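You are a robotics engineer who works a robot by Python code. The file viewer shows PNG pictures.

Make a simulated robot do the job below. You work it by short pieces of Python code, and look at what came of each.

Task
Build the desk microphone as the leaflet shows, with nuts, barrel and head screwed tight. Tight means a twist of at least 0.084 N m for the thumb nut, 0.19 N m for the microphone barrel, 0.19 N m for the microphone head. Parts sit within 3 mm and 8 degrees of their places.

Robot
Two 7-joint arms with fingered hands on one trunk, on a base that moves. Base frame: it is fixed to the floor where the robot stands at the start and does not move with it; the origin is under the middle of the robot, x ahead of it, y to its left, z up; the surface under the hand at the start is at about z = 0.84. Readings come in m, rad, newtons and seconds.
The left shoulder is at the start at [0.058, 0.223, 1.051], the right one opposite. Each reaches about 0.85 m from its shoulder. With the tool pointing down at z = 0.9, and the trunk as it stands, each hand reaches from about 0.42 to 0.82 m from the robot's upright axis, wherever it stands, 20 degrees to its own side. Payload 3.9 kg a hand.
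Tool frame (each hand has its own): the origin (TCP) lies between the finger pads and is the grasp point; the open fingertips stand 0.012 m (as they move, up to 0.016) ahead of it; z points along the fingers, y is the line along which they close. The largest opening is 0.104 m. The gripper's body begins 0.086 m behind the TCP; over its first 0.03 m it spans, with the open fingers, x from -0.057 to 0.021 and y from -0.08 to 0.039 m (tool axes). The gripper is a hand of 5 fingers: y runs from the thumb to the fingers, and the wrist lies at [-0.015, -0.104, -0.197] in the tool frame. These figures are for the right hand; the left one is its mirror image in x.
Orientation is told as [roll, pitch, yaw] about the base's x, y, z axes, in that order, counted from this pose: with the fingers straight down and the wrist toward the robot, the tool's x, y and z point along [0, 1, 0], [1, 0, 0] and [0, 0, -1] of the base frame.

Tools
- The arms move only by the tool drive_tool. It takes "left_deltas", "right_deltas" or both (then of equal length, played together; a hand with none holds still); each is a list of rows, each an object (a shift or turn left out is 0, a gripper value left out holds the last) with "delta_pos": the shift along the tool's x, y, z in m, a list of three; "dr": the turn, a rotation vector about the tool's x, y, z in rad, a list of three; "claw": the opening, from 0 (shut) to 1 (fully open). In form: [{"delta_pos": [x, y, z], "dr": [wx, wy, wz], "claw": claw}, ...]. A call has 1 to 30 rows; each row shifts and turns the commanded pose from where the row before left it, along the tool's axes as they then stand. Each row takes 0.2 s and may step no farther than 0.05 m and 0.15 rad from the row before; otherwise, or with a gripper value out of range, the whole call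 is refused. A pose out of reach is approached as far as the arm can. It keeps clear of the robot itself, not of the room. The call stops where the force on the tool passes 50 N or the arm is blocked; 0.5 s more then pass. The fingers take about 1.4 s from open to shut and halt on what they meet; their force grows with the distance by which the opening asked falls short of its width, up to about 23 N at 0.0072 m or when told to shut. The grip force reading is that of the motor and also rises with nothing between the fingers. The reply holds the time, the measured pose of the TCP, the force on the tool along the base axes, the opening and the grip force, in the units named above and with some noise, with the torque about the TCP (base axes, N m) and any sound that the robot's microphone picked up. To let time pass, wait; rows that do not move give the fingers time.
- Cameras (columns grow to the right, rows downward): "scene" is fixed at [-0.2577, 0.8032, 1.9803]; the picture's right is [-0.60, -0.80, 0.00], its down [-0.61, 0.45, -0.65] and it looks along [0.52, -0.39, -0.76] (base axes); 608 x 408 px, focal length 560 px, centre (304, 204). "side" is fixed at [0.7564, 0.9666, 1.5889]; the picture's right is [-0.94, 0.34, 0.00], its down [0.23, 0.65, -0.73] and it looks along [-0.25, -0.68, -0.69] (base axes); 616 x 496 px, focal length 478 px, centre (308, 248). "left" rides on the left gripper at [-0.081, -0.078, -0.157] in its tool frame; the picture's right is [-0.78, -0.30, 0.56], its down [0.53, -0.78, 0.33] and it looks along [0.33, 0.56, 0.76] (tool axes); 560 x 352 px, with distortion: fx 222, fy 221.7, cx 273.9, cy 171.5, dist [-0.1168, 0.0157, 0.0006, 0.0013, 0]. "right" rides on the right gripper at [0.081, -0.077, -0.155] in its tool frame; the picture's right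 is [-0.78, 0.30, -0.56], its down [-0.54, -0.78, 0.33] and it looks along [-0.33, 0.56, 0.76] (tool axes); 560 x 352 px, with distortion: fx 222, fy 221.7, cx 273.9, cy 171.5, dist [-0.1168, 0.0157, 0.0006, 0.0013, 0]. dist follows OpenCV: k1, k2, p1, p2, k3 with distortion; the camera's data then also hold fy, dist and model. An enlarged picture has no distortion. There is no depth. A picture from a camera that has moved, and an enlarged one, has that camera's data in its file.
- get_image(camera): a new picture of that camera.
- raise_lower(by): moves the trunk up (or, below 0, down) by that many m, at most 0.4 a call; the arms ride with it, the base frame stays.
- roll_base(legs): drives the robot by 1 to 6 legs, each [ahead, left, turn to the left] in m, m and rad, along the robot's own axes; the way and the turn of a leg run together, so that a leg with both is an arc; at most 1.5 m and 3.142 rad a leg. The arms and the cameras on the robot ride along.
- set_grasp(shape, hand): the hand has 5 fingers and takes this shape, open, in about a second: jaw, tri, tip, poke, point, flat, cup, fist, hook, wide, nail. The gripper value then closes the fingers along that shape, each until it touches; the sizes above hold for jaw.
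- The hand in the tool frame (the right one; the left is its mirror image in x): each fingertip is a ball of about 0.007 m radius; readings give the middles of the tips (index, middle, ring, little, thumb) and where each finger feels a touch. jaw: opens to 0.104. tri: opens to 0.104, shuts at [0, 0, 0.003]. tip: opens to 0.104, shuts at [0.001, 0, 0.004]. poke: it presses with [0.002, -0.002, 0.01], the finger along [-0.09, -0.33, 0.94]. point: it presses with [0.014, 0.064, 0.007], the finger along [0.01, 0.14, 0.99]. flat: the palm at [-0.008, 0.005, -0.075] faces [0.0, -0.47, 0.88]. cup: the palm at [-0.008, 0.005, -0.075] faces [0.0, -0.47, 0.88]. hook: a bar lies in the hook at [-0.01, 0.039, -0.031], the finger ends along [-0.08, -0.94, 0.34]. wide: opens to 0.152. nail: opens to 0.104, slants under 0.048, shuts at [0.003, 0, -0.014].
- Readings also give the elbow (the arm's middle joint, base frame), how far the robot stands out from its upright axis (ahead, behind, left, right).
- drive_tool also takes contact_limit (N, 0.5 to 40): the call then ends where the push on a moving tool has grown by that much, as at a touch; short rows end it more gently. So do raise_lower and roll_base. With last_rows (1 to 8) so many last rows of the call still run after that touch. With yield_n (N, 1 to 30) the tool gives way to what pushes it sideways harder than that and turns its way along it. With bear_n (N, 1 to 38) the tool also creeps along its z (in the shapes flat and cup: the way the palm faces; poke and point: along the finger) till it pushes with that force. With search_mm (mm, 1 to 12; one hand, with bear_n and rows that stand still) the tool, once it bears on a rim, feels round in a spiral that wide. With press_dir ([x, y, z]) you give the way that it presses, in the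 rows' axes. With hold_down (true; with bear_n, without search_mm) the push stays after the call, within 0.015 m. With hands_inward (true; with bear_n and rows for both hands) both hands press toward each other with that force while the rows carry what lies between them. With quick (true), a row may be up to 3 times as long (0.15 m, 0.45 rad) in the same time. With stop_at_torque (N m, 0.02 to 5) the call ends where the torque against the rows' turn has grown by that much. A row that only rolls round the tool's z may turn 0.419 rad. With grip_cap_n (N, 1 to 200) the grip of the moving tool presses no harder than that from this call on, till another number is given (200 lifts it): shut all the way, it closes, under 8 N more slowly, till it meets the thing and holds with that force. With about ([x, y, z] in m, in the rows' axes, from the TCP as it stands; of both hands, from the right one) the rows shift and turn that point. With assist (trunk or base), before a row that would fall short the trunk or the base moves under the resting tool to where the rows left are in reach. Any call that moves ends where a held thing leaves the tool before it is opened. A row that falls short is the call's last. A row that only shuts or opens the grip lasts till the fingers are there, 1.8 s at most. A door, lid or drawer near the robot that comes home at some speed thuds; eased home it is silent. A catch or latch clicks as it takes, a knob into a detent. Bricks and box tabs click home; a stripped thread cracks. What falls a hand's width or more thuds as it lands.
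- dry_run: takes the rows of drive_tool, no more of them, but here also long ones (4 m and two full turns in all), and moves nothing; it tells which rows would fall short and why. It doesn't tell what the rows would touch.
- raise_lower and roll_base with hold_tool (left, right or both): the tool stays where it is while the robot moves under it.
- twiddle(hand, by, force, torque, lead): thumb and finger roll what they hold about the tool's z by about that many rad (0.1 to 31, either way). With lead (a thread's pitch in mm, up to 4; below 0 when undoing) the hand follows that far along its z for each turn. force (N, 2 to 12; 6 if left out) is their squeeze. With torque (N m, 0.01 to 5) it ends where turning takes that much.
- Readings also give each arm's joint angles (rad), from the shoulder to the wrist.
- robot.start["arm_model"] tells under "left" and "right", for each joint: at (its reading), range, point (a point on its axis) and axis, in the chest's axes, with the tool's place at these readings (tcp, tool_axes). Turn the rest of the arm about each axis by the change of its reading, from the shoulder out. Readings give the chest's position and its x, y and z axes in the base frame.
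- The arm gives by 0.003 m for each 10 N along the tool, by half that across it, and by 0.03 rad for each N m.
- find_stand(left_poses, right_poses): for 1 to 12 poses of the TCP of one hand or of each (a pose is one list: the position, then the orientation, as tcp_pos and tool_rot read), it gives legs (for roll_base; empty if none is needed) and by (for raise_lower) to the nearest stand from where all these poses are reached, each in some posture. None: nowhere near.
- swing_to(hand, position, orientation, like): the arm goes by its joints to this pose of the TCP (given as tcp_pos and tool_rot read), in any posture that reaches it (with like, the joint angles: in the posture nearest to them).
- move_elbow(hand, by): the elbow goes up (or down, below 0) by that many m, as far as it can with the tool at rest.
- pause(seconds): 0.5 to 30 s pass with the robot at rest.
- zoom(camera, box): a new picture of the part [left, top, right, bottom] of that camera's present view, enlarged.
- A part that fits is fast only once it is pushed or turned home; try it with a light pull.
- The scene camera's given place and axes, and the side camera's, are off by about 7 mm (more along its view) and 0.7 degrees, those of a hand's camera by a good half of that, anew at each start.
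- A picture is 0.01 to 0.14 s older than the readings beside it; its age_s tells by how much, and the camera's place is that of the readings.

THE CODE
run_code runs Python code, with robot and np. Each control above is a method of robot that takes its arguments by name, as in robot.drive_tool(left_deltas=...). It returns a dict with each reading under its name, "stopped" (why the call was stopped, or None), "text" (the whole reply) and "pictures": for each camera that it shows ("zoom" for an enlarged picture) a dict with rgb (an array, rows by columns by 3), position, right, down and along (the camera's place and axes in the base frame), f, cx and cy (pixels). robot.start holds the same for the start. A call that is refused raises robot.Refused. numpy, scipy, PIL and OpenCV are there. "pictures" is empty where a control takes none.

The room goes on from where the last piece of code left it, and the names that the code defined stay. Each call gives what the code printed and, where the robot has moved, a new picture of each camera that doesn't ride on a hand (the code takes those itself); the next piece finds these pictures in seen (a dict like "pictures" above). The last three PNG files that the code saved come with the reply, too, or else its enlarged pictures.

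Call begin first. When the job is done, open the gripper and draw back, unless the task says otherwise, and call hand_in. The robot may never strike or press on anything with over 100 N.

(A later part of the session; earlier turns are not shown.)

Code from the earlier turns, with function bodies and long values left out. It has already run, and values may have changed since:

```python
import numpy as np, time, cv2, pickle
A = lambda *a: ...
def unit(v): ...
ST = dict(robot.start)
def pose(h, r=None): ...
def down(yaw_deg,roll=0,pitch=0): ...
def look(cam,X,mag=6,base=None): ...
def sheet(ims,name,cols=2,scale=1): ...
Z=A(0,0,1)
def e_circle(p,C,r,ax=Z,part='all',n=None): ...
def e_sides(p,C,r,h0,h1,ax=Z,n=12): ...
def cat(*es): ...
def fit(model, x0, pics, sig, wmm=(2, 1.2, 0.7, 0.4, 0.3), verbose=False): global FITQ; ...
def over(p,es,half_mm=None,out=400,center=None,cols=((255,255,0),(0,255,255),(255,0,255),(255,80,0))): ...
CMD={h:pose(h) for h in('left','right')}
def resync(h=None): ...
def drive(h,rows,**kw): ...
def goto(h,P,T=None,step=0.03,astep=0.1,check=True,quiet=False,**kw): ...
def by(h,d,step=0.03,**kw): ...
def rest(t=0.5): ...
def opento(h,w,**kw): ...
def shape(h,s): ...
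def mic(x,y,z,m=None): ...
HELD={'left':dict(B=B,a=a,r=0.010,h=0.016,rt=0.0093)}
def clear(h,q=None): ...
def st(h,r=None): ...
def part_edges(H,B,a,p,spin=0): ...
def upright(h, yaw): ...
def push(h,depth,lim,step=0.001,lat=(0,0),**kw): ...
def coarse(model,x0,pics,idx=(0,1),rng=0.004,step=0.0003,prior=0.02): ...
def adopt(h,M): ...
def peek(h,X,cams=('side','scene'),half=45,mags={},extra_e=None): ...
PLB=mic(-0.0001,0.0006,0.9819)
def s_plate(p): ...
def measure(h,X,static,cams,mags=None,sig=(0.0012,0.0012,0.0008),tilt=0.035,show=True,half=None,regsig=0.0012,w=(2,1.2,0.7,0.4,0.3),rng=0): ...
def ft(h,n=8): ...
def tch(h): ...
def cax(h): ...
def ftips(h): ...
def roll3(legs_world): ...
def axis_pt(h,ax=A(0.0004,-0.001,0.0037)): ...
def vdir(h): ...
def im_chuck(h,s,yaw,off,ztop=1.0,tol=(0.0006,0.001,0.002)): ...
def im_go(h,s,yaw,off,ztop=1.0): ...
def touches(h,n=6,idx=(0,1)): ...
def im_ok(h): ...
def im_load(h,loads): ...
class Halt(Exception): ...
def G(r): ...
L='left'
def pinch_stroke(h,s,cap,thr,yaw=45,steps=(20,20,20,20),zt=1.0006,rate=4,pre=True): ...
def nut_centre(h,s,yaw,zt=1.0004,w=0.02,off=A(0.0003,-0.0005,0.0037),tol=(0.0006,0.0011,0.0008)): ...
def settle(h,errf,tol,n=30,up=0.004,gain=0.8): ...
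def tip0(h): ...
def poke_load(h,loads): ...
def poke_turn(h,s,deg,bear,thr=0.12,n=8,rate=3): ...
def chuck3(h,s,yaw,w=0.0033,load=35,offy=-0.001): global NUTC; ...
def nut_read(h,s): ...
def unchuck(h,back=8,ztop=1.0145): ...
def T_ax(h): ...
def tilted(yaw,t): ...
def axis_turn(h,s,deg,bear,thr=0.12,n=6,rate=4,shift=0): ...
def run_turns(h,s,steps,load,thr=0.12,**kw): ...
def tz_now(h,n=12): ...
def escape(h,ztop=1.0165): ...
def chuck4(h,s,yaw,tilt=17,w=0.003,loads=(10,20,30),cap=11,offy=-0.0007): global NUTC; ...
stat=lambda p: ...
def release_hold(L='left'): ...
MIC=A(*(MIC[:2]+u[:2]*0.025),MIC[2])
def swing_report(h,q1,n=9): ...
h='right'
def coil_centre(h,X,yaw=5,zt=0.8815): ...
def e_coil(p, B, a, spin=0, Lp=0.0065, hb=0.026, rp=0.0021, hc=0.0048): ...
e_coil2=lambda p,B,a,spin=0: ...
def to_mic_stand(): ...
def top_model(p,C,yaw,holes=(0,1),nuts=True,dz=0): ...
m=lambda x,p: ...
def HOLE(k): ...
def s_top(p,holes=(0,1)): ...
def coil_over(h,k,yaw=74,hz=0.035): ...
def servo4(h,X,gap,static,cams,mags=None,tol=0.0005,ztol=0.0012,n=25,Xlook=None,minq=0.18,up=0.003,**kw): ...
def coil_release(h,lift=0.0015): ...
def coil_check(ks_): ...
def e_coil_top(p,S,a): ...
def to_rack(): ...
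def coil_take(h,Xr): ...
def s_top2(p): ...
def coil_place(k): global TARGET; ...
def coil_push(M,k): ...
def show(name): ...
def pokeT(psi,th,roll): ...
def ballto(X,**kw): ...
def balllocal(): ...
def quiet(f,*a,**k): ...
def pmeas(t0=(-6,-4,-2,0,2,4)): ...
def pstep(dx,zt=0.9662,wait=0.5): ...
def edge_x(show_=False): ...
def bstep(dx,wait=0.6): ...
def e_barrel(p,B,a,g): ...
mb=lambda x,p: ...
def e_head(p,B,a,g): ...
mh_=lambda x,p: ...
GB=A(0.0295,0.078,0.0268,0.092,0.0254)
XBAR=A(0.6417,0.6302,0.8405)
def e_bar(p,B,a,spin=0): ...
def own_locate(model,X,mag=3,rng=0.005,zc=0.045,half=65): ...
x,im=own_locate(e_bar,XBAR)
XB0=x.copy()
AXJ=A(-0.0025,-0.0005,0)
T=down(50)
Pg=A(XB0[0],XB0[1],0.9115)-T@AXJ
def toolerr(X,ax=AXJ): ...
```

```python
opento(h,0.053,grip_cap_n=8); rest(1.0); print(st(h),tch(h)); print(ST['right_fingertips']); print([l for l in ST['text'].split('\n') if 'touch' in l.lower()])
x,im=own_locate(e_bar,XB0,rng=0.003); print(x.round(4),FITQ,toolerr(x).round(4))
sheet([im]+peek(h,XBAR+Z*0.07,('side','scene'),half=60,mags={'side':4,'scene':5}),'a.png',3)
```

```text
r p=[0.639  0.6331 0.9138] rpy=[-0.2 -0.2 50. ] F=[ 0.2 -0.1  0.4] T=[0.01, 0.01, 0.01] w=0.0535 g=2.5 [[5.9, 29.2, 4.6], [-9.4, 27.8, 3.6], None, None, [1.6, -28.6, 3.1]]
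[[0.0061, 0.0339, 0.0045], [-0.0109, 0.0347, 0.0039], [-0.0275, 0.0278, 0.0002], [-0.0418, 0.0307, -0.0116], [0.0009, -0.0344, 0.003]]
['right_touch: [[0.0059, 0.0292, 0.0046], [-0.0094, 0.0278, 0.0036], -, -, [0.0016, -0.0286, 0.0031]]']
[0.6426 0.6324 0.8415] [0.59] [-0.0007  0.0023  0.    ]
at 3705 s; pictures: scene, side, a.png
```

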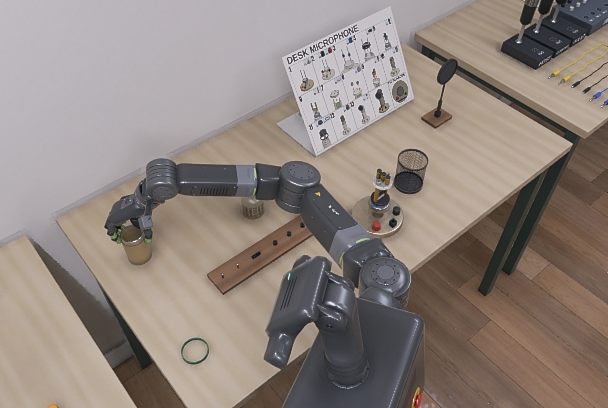

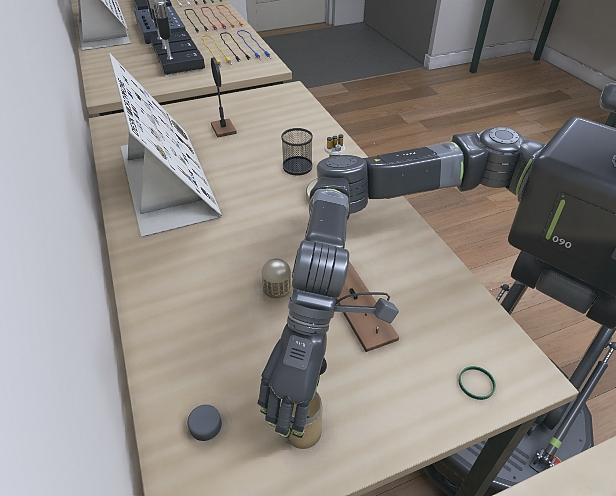

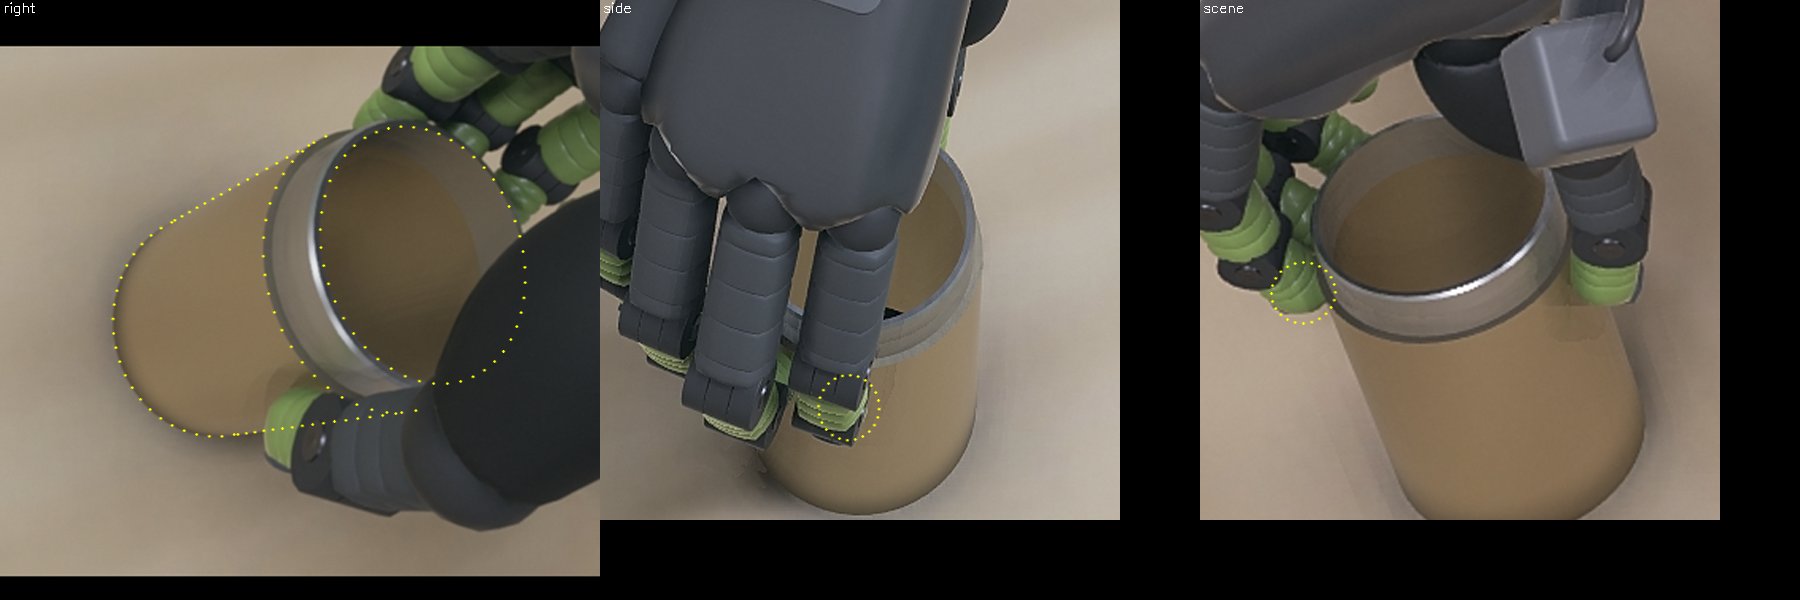

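```python
opento(h,0.049,grip_cap_n=9); rest(1.0); print(st(h),tch(h)); print(ST['right_fingertips'])
def own_pose(model,B,a,mag=3,zc=0.045,half=65,tilt=0.03,rng=0.003,sigz=0.0008):
    p=look(h,B+a*zc,mag); m=lambda x,q:model(q,B+a*zc+x[:3]-unit(a+A(x[3],x[4],0))*zc,unit(a+A(x[3],x[4],0)))
    x=coarse(m,np.zeros(5),[p],(0,1),rng); x=fit(m,x,[p],[0.002,0.002,sigz,tilt,tilt],(2,1.2,0.7,0.4,0.3)); a2=unit(a+A(x[3],x[4],0))
    return B+a*zc+x[:3]-a2*zc,a2,over(p,[m(x,p)],half,600,center=B+a*zc)
B,a,im=own_pose(e_bar,XB0,Z); print(B.round(4),np.degrees(a[:2]).round(1),FITQ)
pics=[look(c,XBAR+Z*0.045,6) for c in('side','scene')]
m5=lambda x,p:e_bar(p,x[:3],unit(A(x[3],x[4],1)))
x=fit(m5,A(*XBAR,0,0),pics,[0.002,0.002,0.001,0.03,0.03]); print(x[:3].round(4),np.degrees(x[3:]).round(1),FITQ)
sheet([im]+[over(p,[m5(x,p)],60,600) for p in pics],'a.png',3)
```

```text
r p=[0.6392 0.6331 0.9134] rpy=[-0.2 -0.2 50. ] F=[0.4 0.  0.1] T=[0.03, -0.01, 0.0] w=0.0516 g=8.1 [[6.7, 28.7, 4.1], [-8.4, 28.0, 3.1], None, None, [1.4, -29.1, 2.9]]
[[0.0061, 0.0339, 0.0045], [-0.0104, 0.0338, 0.0045], [-0.0266, 0.0272, 0.0], [-0.0415, 0.0292, -0.0118], [-0.0004, -0.0346, 0.0034]]
[0.6428 0.6325 0.8412] [0.1 0.1] [0.58]
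[0.6425 0.6316 0.8402] [ 0.1 -0. ] [0.42, 0.71]
at 3707 s; pictures: scene, side, a.png
```

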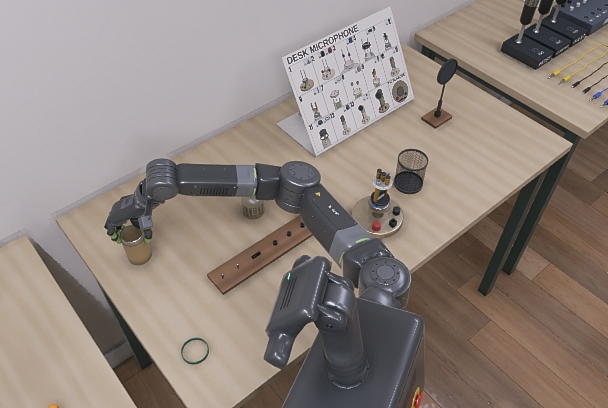

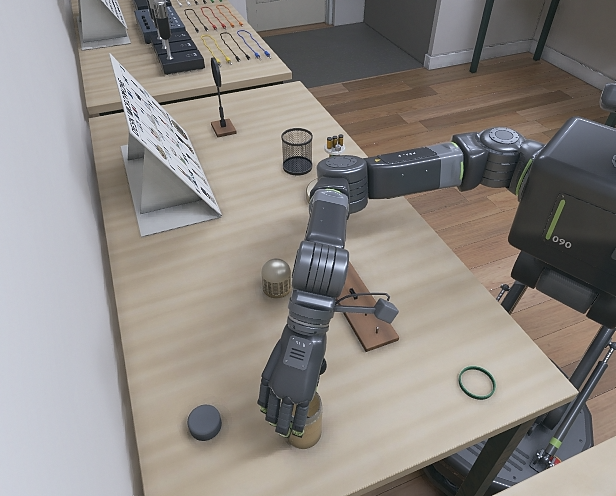

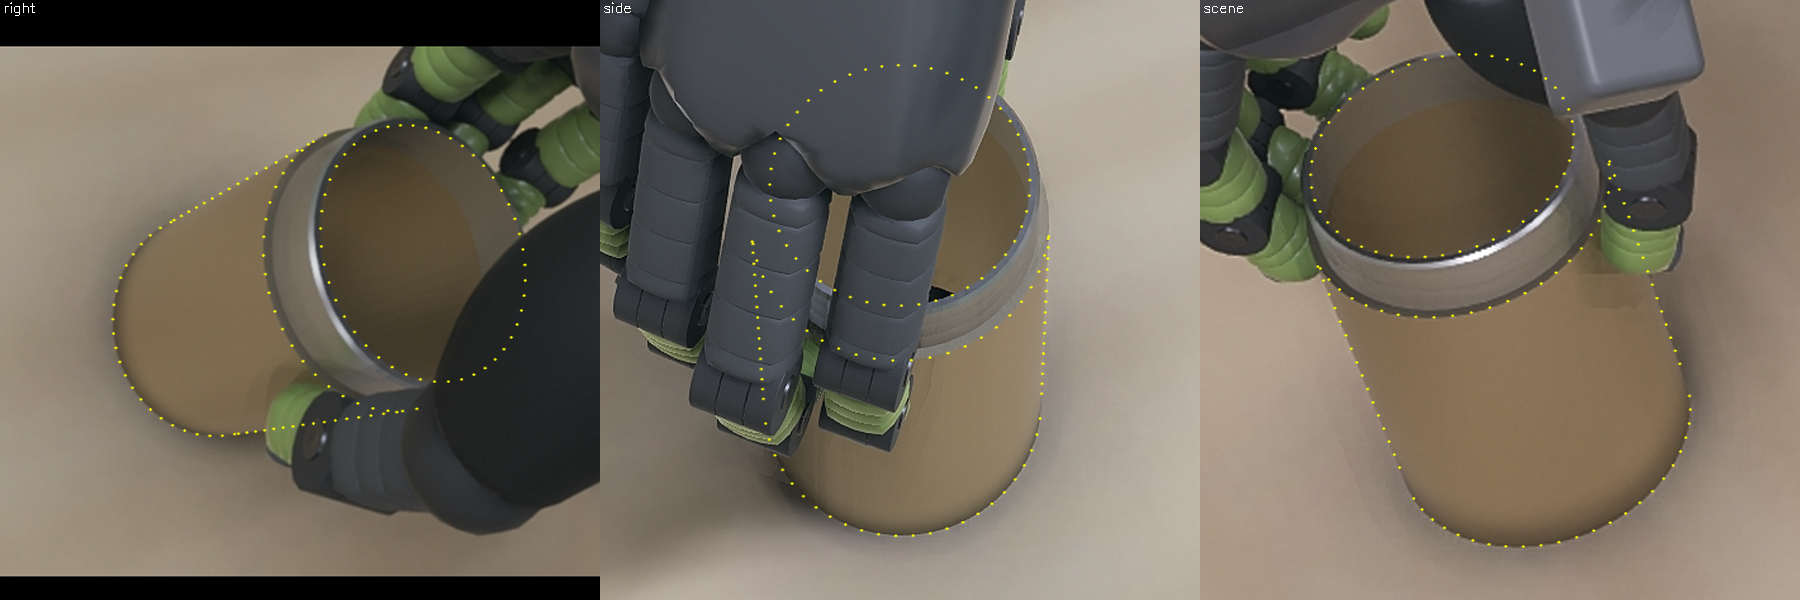

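```python
P,T=pose(h); HELD[h]=dict(B=T.T@(B-P),a=T.T@a,r=0.0295,h=0.092,model=e_bar); print(HELD[h]['B'].round(4),HELD[h]['a'].round(4))
F0=ft(h,6); print(F0)
G(by(h,A(0,0,0.02),step=0.004)); rest(); print(ft(h,6))
def held(): 
    P,T=pose(h); return P+T@HELD[h]['B'],T@HELD[h]['a']
def recheck(**kw):
    B0,a0=held(); B,a,im=own_pose(HELD[h]['model'],B0,a0,**kw); P,T=pose(h)
    print('in hand: shift',((T.T@(B-B0))*1000).round(1),'tilt change',np.degrees(T.T@(a-a0)).round(1),FITQ)
    HELD[h]['B']=T.T@(B-P); HELD[h]['a']=T.T@a; return im
G(by(h,A(0,0,0.10),step=0.012)); rest(); im=recheck(sigz=0.002); sheet([im],'a.png',1)
```

```text
[-0.0028  0.0016  0.0722] [-0.0038  0.006  -1.    ]
(array([ 0.3117, -0.125 ,  0.1833]), array([ 0.0117, -0.0183, -0.0183]), array([0.0203, 0.0157, 0.0134]))
r p=[0.6406 0.6322 0.9323] rpy=[-0.2 -0.2 50. ] F=[ 0.1  0.1 -1.7] T=[0.01, 0.02, -0.05] w=0.0516 g=8.1 
(array([-0.1217, -0.1217, -1.615 ]), array([ 0.01  ,  0.0133, -0.0033]), array([0.0183, 0.0149, 0.0197]))
r p=[0.6396 0.6334 1.0314] rpy=[-0.2 -0.2 50. ] F=[-0.7 -0.1 -0.9] T=[0.0, -0.01, 0.02] w=0.0516 g=7.0 
in hand: shift [-0.4 -0.2 -1.2] tilt change [ 1. -0.  0.] [0.56]
at 3716 s; pictures: scene, side, a.png
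```

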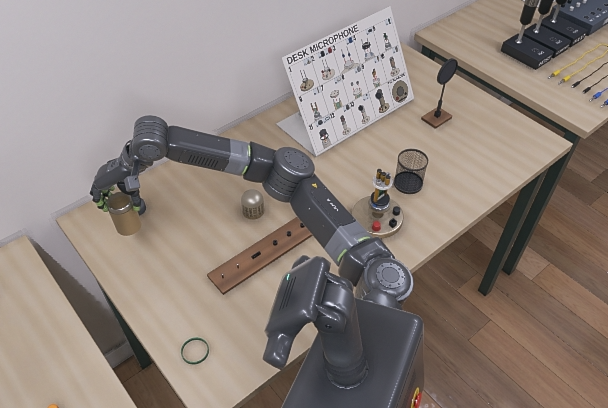

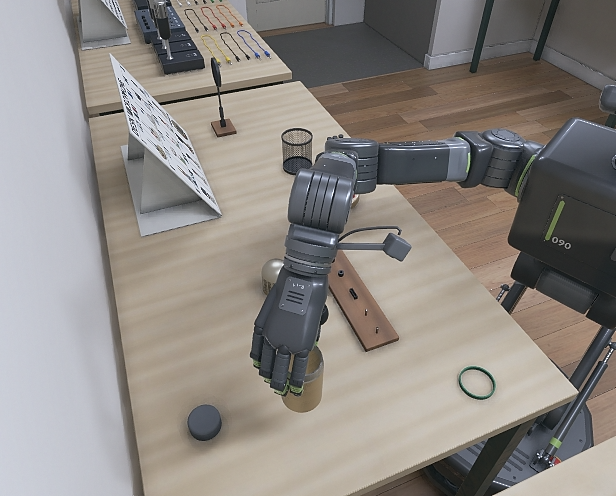

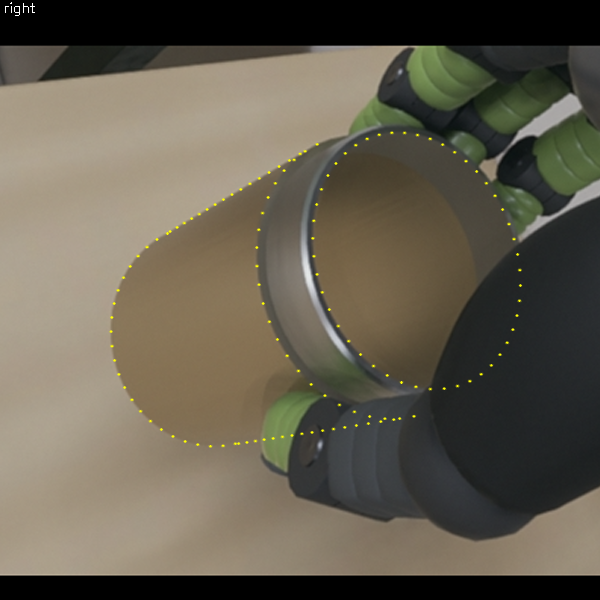

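```python
G(goto(h,A(0.55,0.58,1.137),down(75),step=0.02,astep=0.06)); print(ST['right_joint angles'],clear(h))
r=roll3([(-0.17,0.46,0.15),(-0.17,0.085,0.0)]); resync(); print(st(h),tch(h))
im=recheck(sigz=0.002); print('pcb edge',edge_x()); sheet([im],'a.png',1)
```

```text
r p=[0.5493 0.5799 1.1374] rpy=[-0.1  0.  74.8] F=[-0.4 -1.  -3. ] T=[0.0, 0.0, 0.03] w=0.0515 g=7.9 
[2.051, 0.656, -1.082, 1.239, 1.7, -1.642, -0.119] mic 148mm
base [-0.1814, 0.0763, -0.015] None 
r p=[ 0.3872 -0.126   1.137 ] rpy=[-0.1 -0.1 46. ] F=[-0.1  0.4 -1.7] T=[0.0, 0.01, -0.02] w=0.0516 g=7.7 [[5.9, 29.3, 4.0], [-8.6, 28.2, 3.8], None, None, [1.4, -28.9, 2.6]]
in hand: shift [ 1.4 -0.6  1.1] tilt change [-0.2  0.5  0. ] [0.63]
pcb edge -2.949393527201132
at 3725 s; pictures: scene, side, a.png
```

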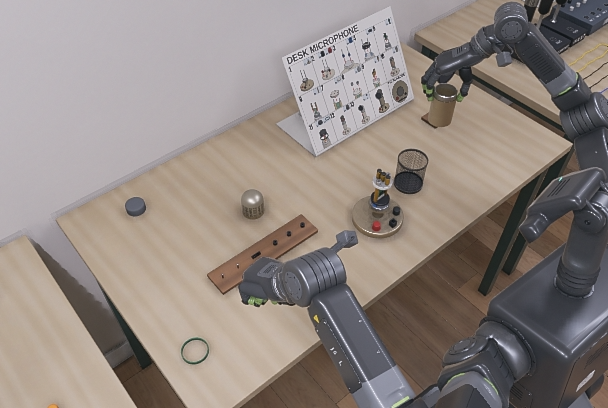

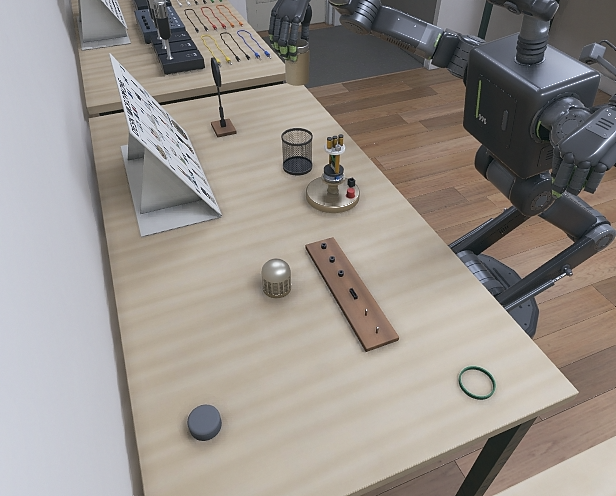

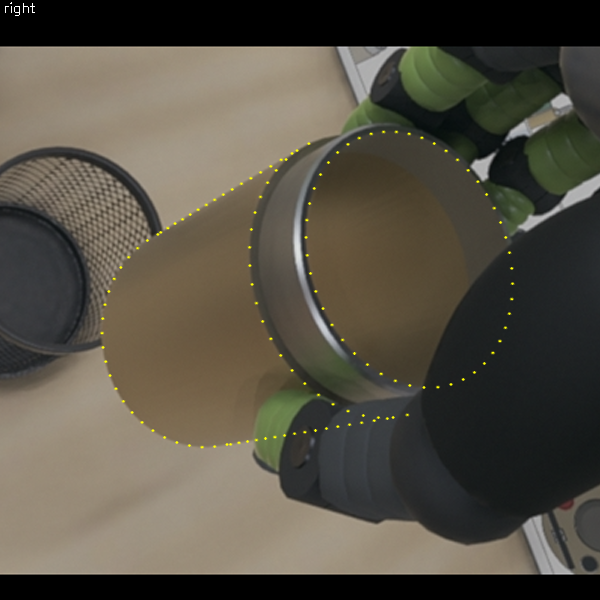

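```python
pics=[look(c,mic(0,0,0.905),6) for c in('side','scene')]
def m_col(x,p):
    C=A(x[0],x[1],0)
    return cat(e_circle(p,C+Z*x[2],x[3],Z,'near'),e_circle(p,C+Z*x[4],x[3],Z,'near'))
for z0 in (0.899,0.902,0.905):
    x=fit(m_col,A(MIC[0],MIC[1],z0,0.0295,z0-0.004),pics,[0.0005,0.0005,0.002,0.001,0.002],(1.5,1,0.6,0.4)); print(x.round(4),FITQ)
    if z0==0.902: xc=x
ims=[over(p,[m_col(xc,p),e_circle(p,mic(0,0,0.909),0.024,Z,'near'),e_circle(p,mic(0,0,xc[2]),0.0248,Z,'near')],36,900,center=mic(0,0,0.905)) for p in pics]
sheet(ims,'a.png',2)
import dis
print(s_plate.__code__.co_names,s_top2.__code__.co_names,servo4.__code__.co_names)
```

```text
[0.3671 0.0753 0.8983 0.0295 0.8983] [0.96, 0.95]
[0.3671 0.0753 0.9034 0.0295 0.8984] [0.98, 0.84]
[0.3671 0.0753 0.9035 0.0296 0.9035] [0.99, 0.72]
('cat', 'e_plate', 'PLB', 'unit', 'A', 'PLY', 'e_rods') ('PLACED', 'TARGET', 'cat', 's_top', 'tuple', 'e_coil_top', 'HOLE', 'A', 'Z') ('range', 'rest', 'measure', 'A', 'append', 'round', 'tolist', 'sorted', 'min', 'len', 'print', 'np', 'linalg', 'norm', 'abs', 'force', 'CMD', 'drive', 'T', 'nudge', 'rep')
at 3725 s; pictures: a.png
```

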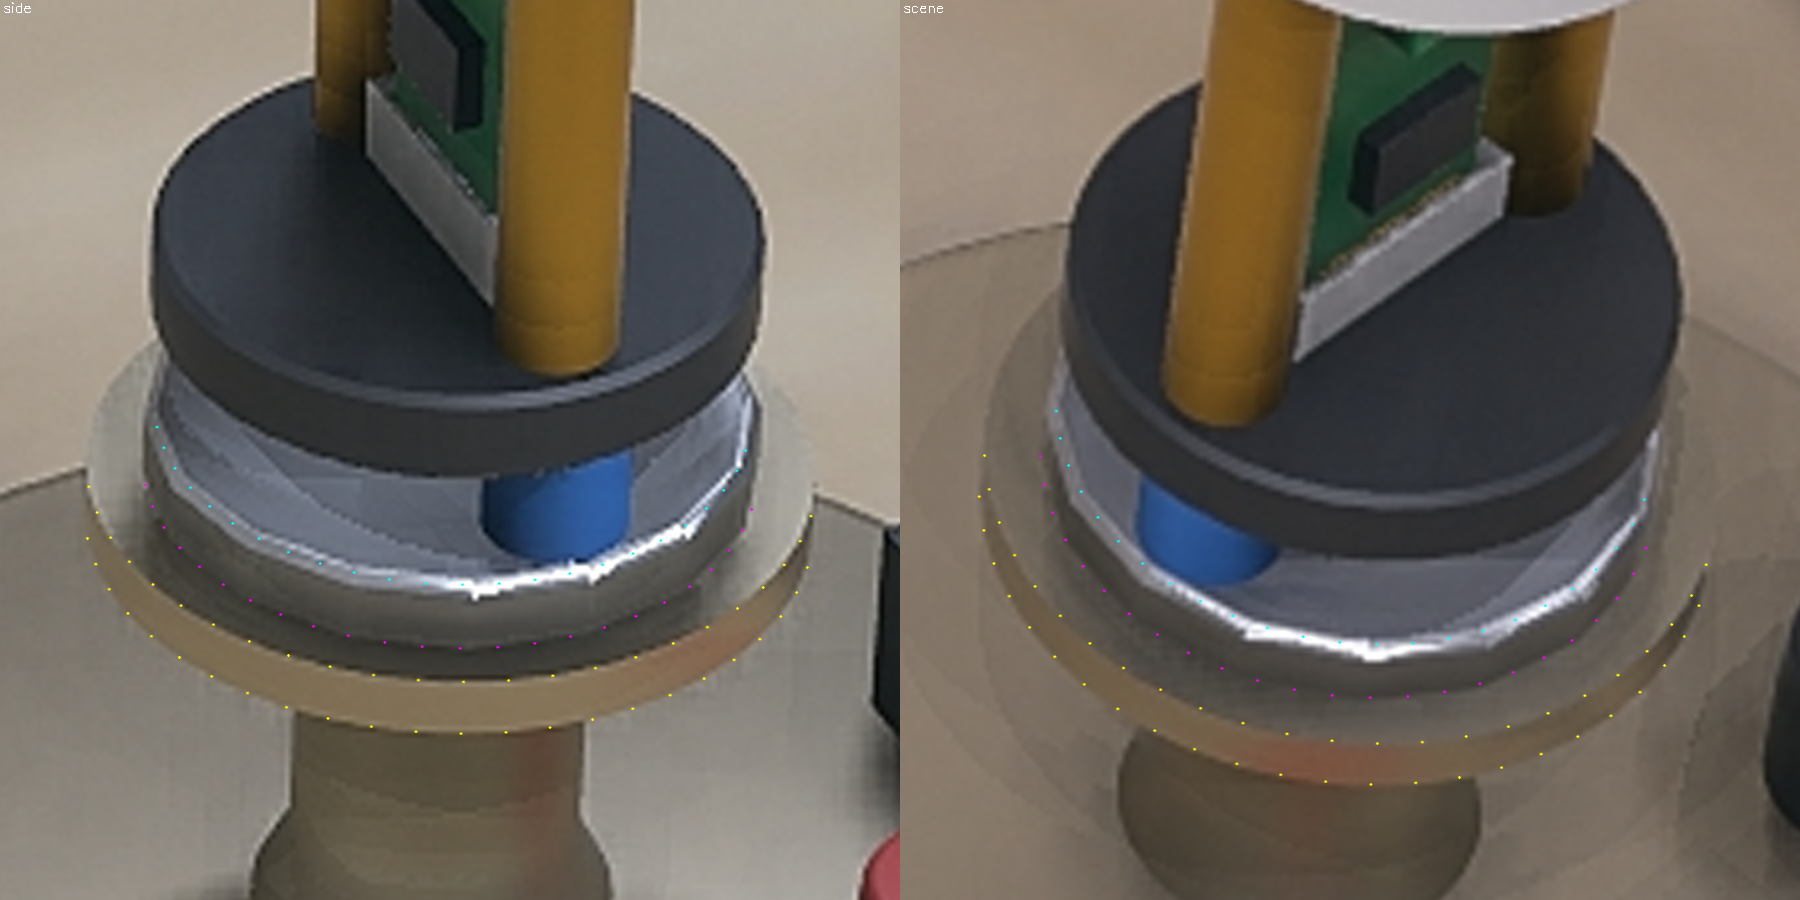

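```python
COL=A(0.3671,0.0753,0.9035)
def s_col(p): return cat(e_circle(p,COL,0.0295,Z,'near'),e_circle(p,COL-Z*0.0051,0.0295,Z,'near'))
def s_pl(p):
    C=A(PLB[0],PLB[1],0.9819); return cat(e_circle(p,C,0.0243,Z,'near'),e_circle(p,C+Z*0.0066,0.0243,Z,'near'),s_col(p))
print(PLB)
def place_at(X,yaw,**kw):
    T=upright(h,yaw); return G(goto(h,X-T@HELD[h]['B'],T,**kw))
place_at(A(PLB[0],PLB[1],1.06),85,step=0.02,astep=0.06); print(ST['right_joint angles'])
place_at(A(PLB[0],PLB[1],1.026),85,step=0.006); rest()
def bmeas(static=s_pl,zl=None,half=75,cams=('side','scene'),mags={'side':5,'scene':6},**kw):
    B0,a0=held(); X=A(B0[0],B0[1],zl if zl else (B0[2]+0.092+0.90)/2)
    M=measure(h,X,static,cams,mags,half=half,**kw)
    print('B-axis',((M['B']-A(COL[0],COL[1],0))*1000).round(1),'tilt',np.degrees(M['a'][:2]).round(1),M['q'],M['regq'],M['reg']); return M
M=bmeas(half=115,mags={'side':4,'scene':5}); sheet([over(p,[part_edges(HELD[h],M['B'],M['a'],p),p['static'](p)],100,900,center=mic(0,0,1.01)) for p in M['pics']],'a.png',2)
```

```text
[0.3671 0.0761 0.9819]
r p=[0.3663 0.0733 1.1317] rpy=[ 0.5 -0.7 84.9] F=[ 0.5 -0.4 -1.7] T=[-0.04, -0.02, -0.01] w=0.0515 g=8.0 
[2.035, 0.187, -1.018, 0.942, 1.861, -1.681, -0.534]
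r p=[0.3633 0.0754 1.0961] rpy=[ 0.5 -0.7 84.6] F=[ 0.   0.1 -0.9] T=[0.02, 0.0, 0.0] w=0.0515 g=7.9 
B-axis [  -1.4   -0.4 1024.6] tilt [ 0.2 -0.1] [0.45, 0.61] [0.8, 0.85] [[0.0, -0.5, -0.3], [0.1, 0.1, -0.3]]
at 3730 s; pictures: scene, side, a.png
```

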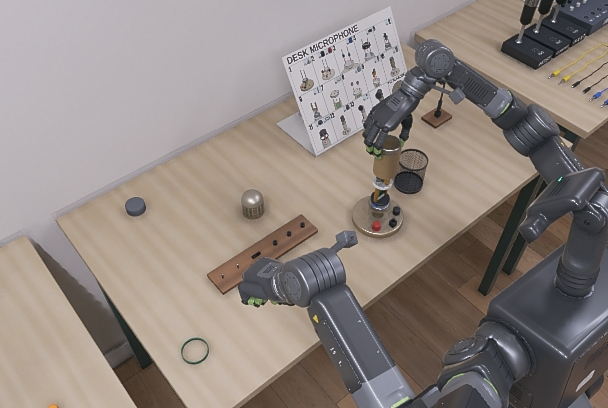

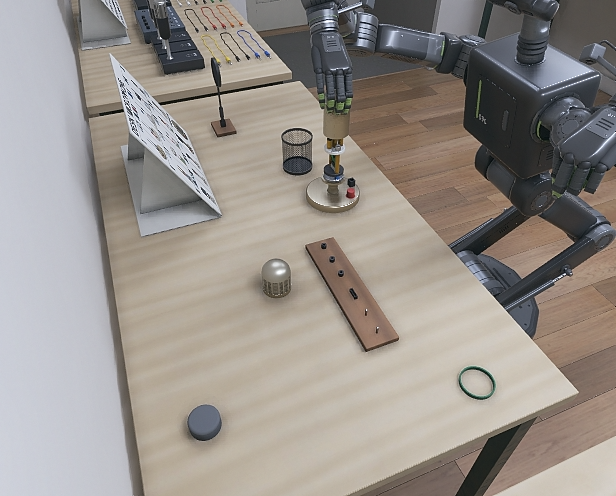

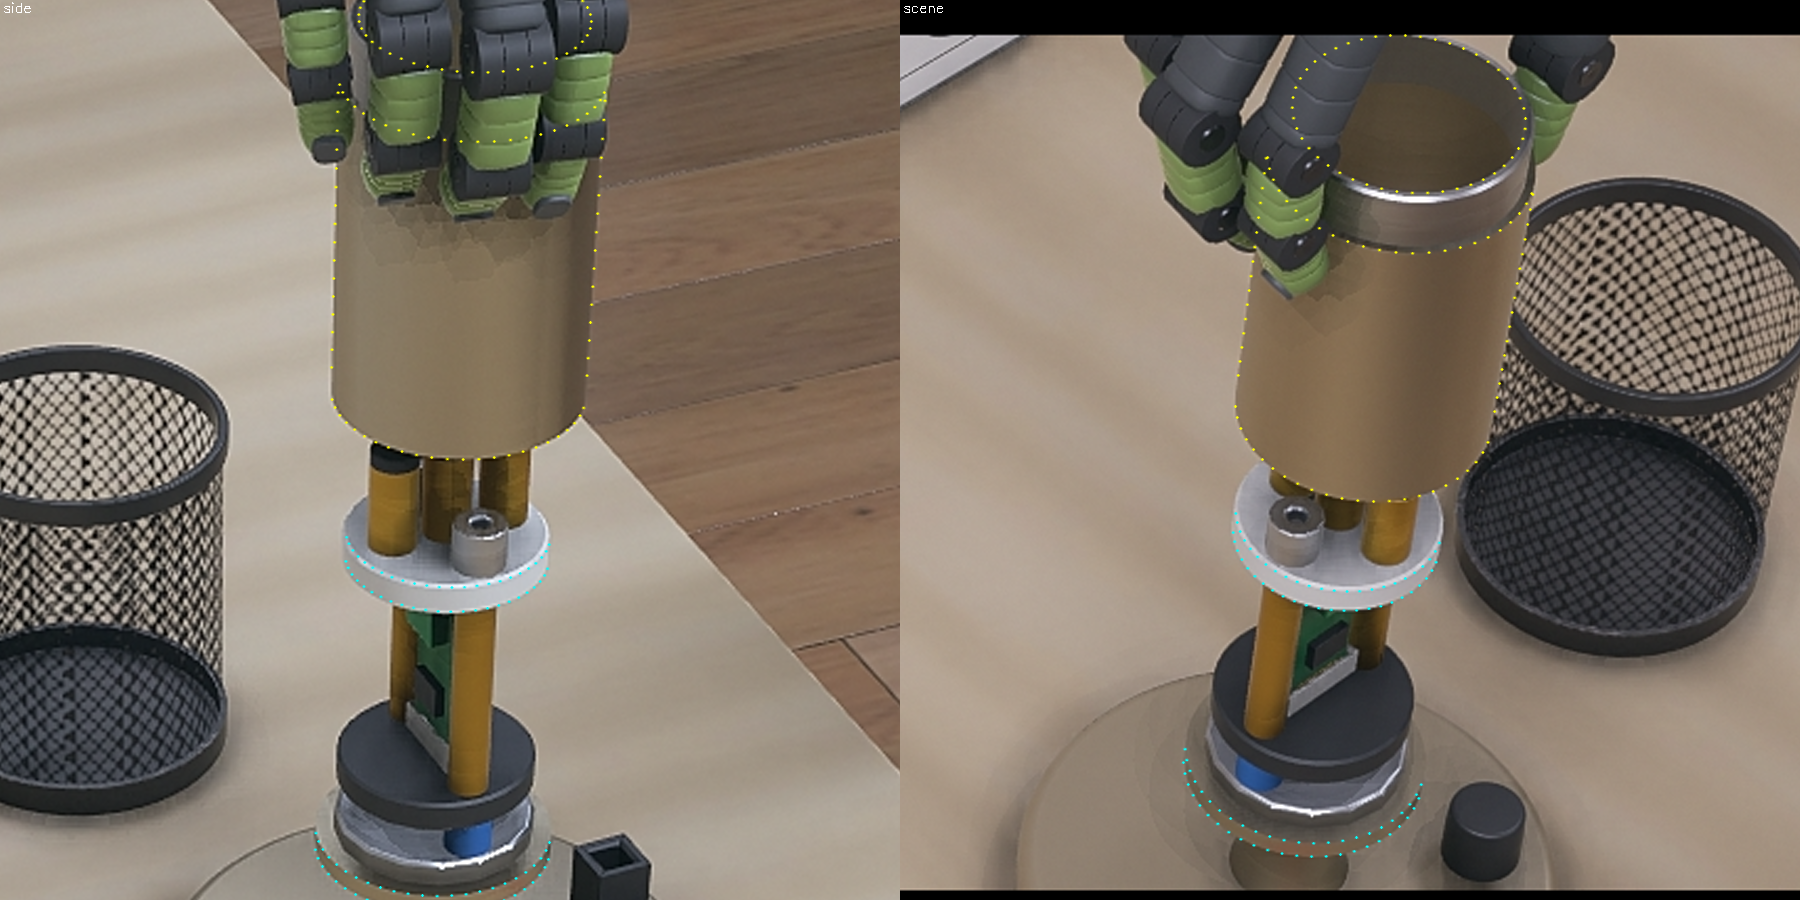

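```python
def mv(d,n=2,**kw):
    P,T=CMD[h]; return G(drive(h,[{'delta_pos':(T.T@np.array(d)/n).tolist()}]*n+[{}],**kw))
def bservo(X,tol=0.0005,ztol=0.0015,n=14,gain=0.6,mfun=None,**kw):
    for i in range(n):
        rest(); M=(mfun or bmeas)(**kw); e=X-M['B']
        if np.linalg.norm(e[:2])<tol and abs(e[2])<ztol: return M
        mv(A(e[0]*gain,e[1]*gain,e[2]*(0.6 if abs(e[2])>0.001 else 0.2)),contact_limit=2.5)
    print('not settled'); return M
adopt(h,M); XP=A(0.3671,0.0758,0)
mv(A(0.0012,0.0008,-0.017),n=6,contact_limit=2)
M=bservo(XP+Z*1.007,tol=0.0008,ztol=0.002,mags={'side':4,'scene':5})
mv(A(0,0,-0.012),n=6,contact_limit=2)
M=bservo(XP+Z*0.9935,tol=0.0005,ztol=0.0015,mags={'side':4,'scene':5}); print(st(h))
def bshow(M,c,half=70): sheet([over(p,[part_edges(HELD[h],M['B'],M['a'],p),p['static'](p)],half,800,center=c) for p in M['pics']],'a.png',2)
bshow(M,mic(0,0,0.985))
```

```text
B-axis [   1.5    0.2 1008.5] tilt [ 0.2 -0.1] [0.48, 0.66] [0.74, 0.78] [[0.1, -0.2, 0.1], [0.1, 0.1, -0.3]]
B-axis [  -0.2    0.8 1008. ] tilt [ 0.7 -0.6] [0.51, 0.66] [0.76, 0.78] [[0.1, -0.3, -0.1], [0.1, 0.0, -0.4]]
B-axis [  0.8   0.9 995.7] tilt [-0.3 -0.4] [0.48, 0.63] [0.83, 0.64] [[0.1, -0.9, -0.6], [0.1, 0.1, -0.2]]
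B-axis [ -0.    1.4 994.3] tilt [-0.3 -0.4] [0.48, 0.66] [0.8, 0.6] [[-0.0, -0.9, -0.6], [0.1, 0.1, -0.2]]
B-axis [ -0.7   0.4 994.9] tilt [ 0.8 -0.5] [0.48, 0.62] [0.73, 0.61] [[0.0, -0.8, -0.5], [0.1, 0.1, -0.3]]
B-axis [ -0.2   0.1 993.5] tilt [ 0.8 -0.4] [0.45, 0.66] [0.72, 0.61] [[0.0, -0.7, -0.4], [0.1, 0.1, -0.3]]
r p=[0.3666 0.0743 1.065 ] rpy=[ 0.4 -0.8 84.7] F=[-0.   0.3 -1.5] T=[0.02, 0.04, 0.01] w=0.0512 g=7.8
at 3740 s; pictures: scene, side, a.png
```

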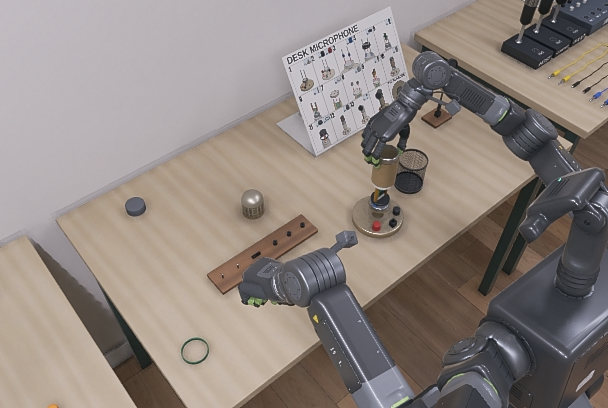

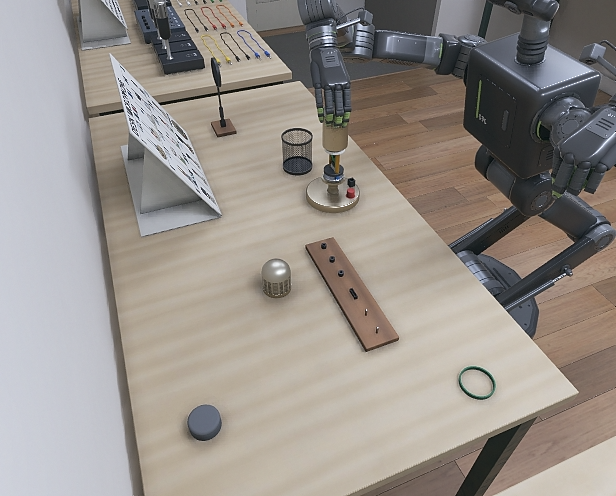

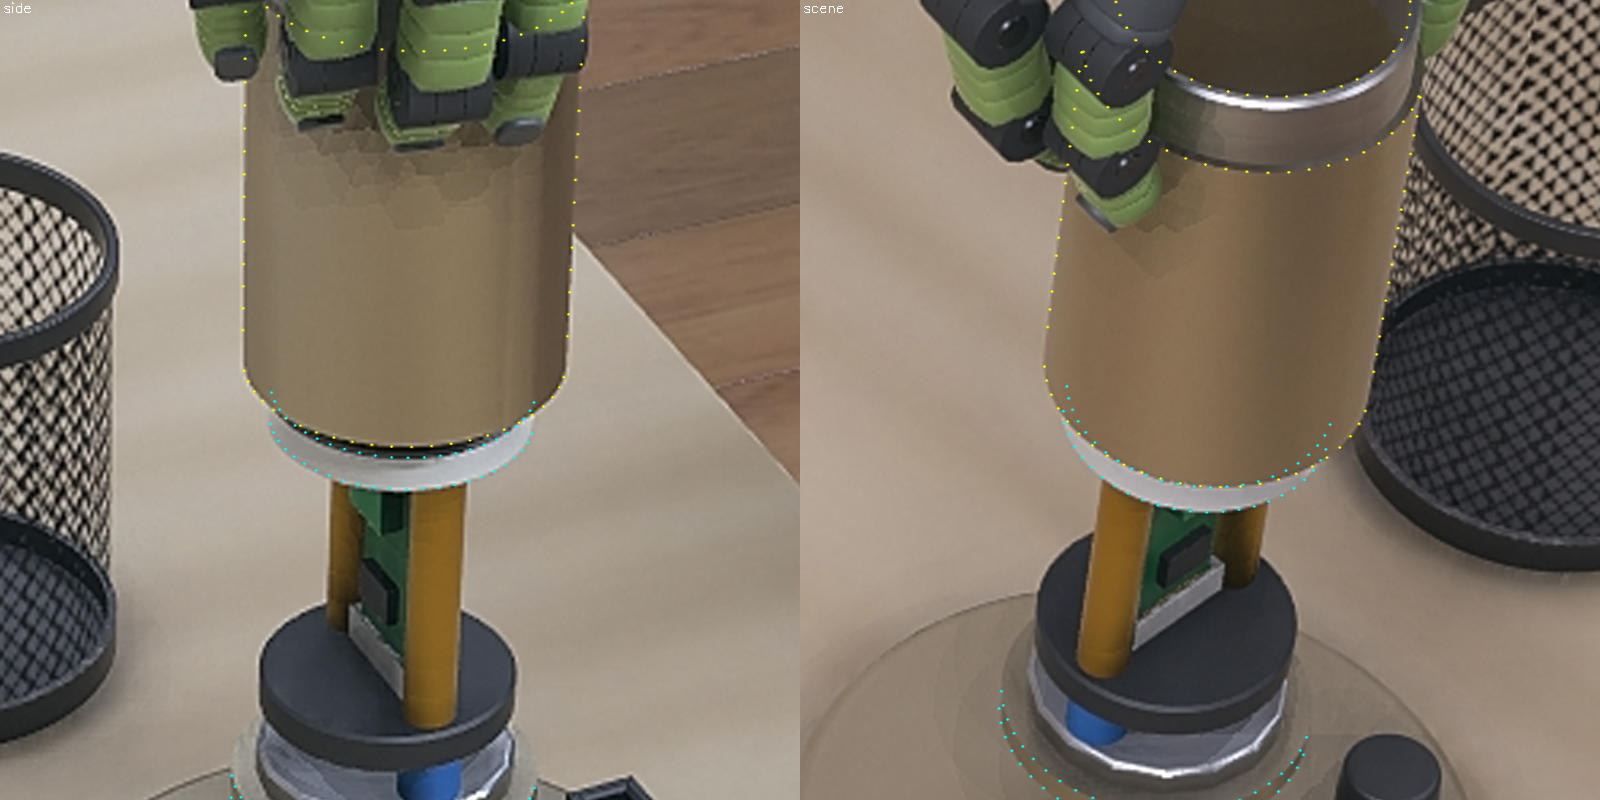

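```python
s=push(h,0.011,1.5,step=0.001); print(ft(h,5)[0].round(2))
M=bmeas(static=s_col,mags={'side':4,'scene':5}); bshow(M,mic(0,0,0.97)); print(tch(h))
```

```text
r p=[0.3665 0.0767 1.0553] rpy=[ 0.5 -0.9 84.6] F=[ 0.1  0.2 -1.7] T=[0.02, 0.05, 0.01] w=0.0517 g=7.6 | None 
[ 0.09 -0.26 -1.58]
B-axis [  1.1   1.  982.5] tilt [ 0.1 -0.6] [0.49, 0.65] [0.99, 0.83] [[0.1, -0.2, 0.1], [-0.0, 0.1, -0.1]]
[[4.8, 29.9, 3.7], [-9.7, 27.5, 4.0], None, None, [0.4, -28.0, 2.7]]
at 3745 s; pictures: scene, side, a.png
```

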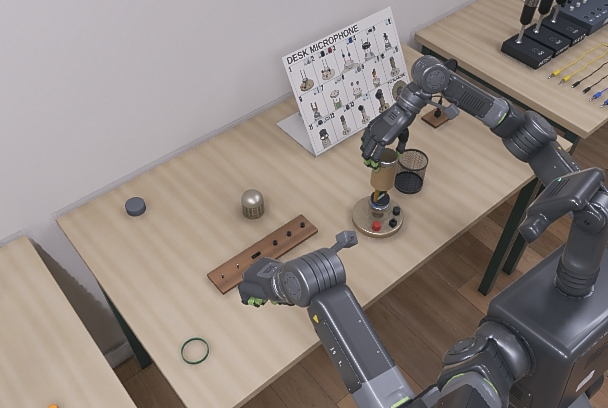

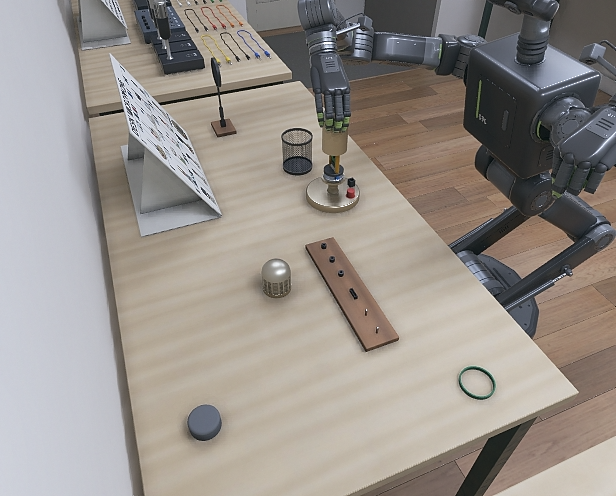

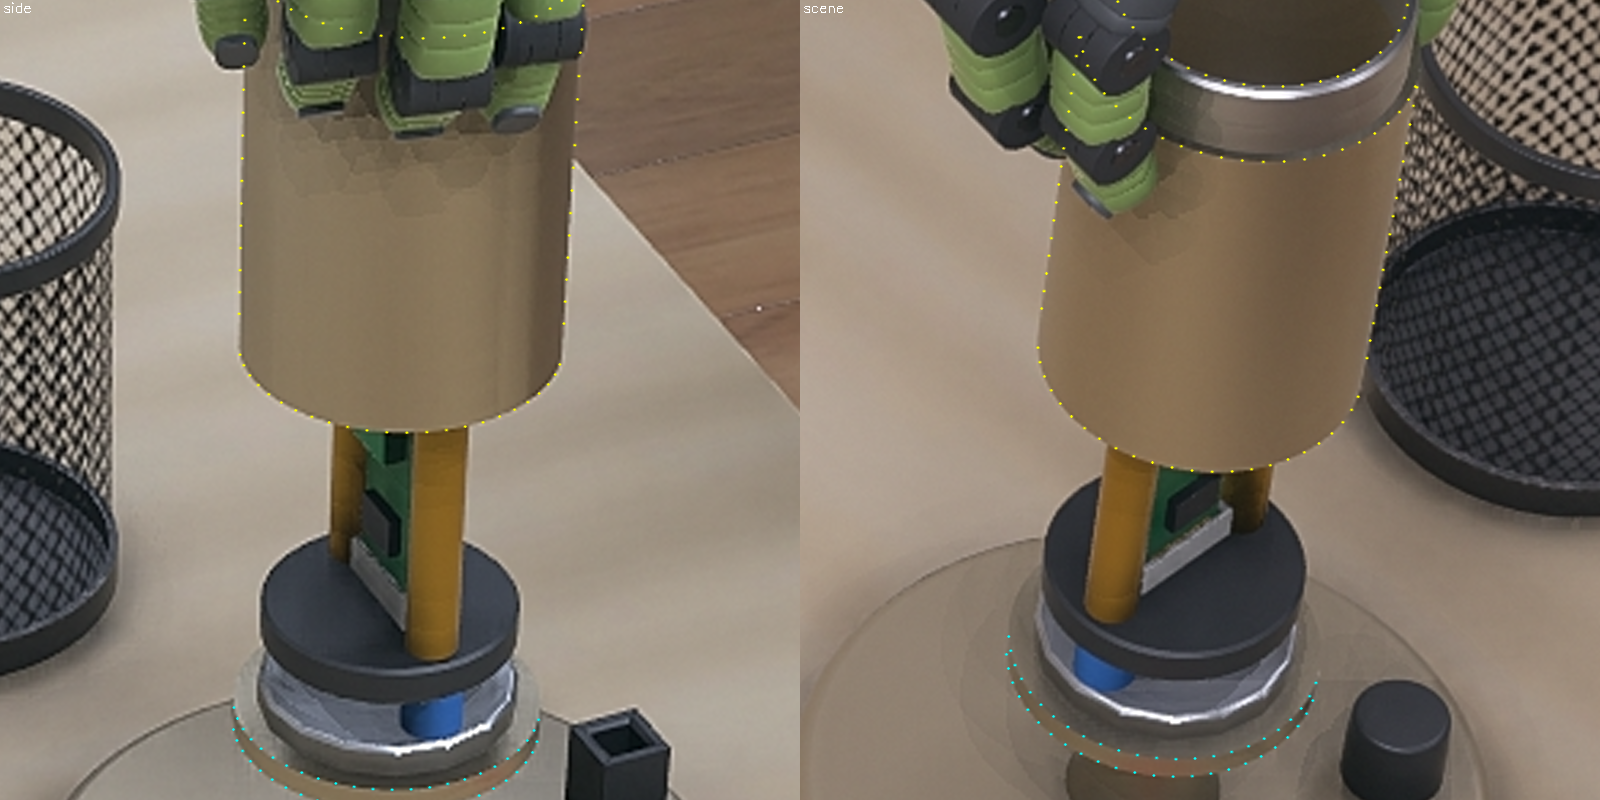

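```python
def lower_to(zt,M,step=0.010):
    while M['B'][2]>zt+0.0015:
        B,a=M['B'],M['a']; at=B+a*(0.985-B[2])/a[2]; e=(XP-at)[:2]*0.6+0.4*(COL-B)[:2]
        s=push(h,min(step,B[2]-zt),1.5,step=0.0012,lat=tuple(np.clip(e*0.5,-0.0007,0.0007)))
        if s: raise Halt(s)
        M=bmeas(static=s_col,mags={'side':4,'scene':5})
    return M
M=lower_to(0.955,M); bshow(M,mic(0,0,0.96)); print(ft(h,5)[0].round(2))
```

```text
r p=[0.3642 0.0758 1.0456] rpy=[ 0.5 -0.7 84.8] F=[ 0.1  0.2 -1.2] T=[0.0, -0.04, 0.02] w=0.0511 g=7.9 | None 
B-axis [ -0.2  -0.3 973.5] tilt [0.1 0. ] [0.46, 0.66] [0.97, 0.82] [[0.1, -0.1, 0.0], [-0.0, 0.1, -0.1]]
r p=[0.3635 0.0749 1.0363] rpy=[ 0.5 -0.8 84.7] F=[ 0.3  0.4 -2. ] T=[0.0, 0.01, 0.02] w=0.0515 g=7.6 | None 
B-axis [ -0.4  -0.1 963.4] tilt [ 0.1 -0.1] [0.5, 0.67] [0.98, 0.84] [[0.1, -0.2, 0.0], [-0.0, 0.1, -0.1]]
r p=[0.3644 0.0757 1.0266] rpy=[ 0.5 -0.7 84.6] F=[-0.2 -0.2 -1.4] T=[-0.03, 0.0, 0.0] w=0.0513 g=7.4 | None 
B-axis [ -1.    0.9 953.9] tilt [ 1.  -0.6] [0.46, 0.66] [1.0, 0.81] [[0.1, -0.2, 0.0], [-0.0, 0.1, -0.1]]
[ 0.13  0.02 -1.64]
at 3755 s; pictures: scene, side, a.png
```

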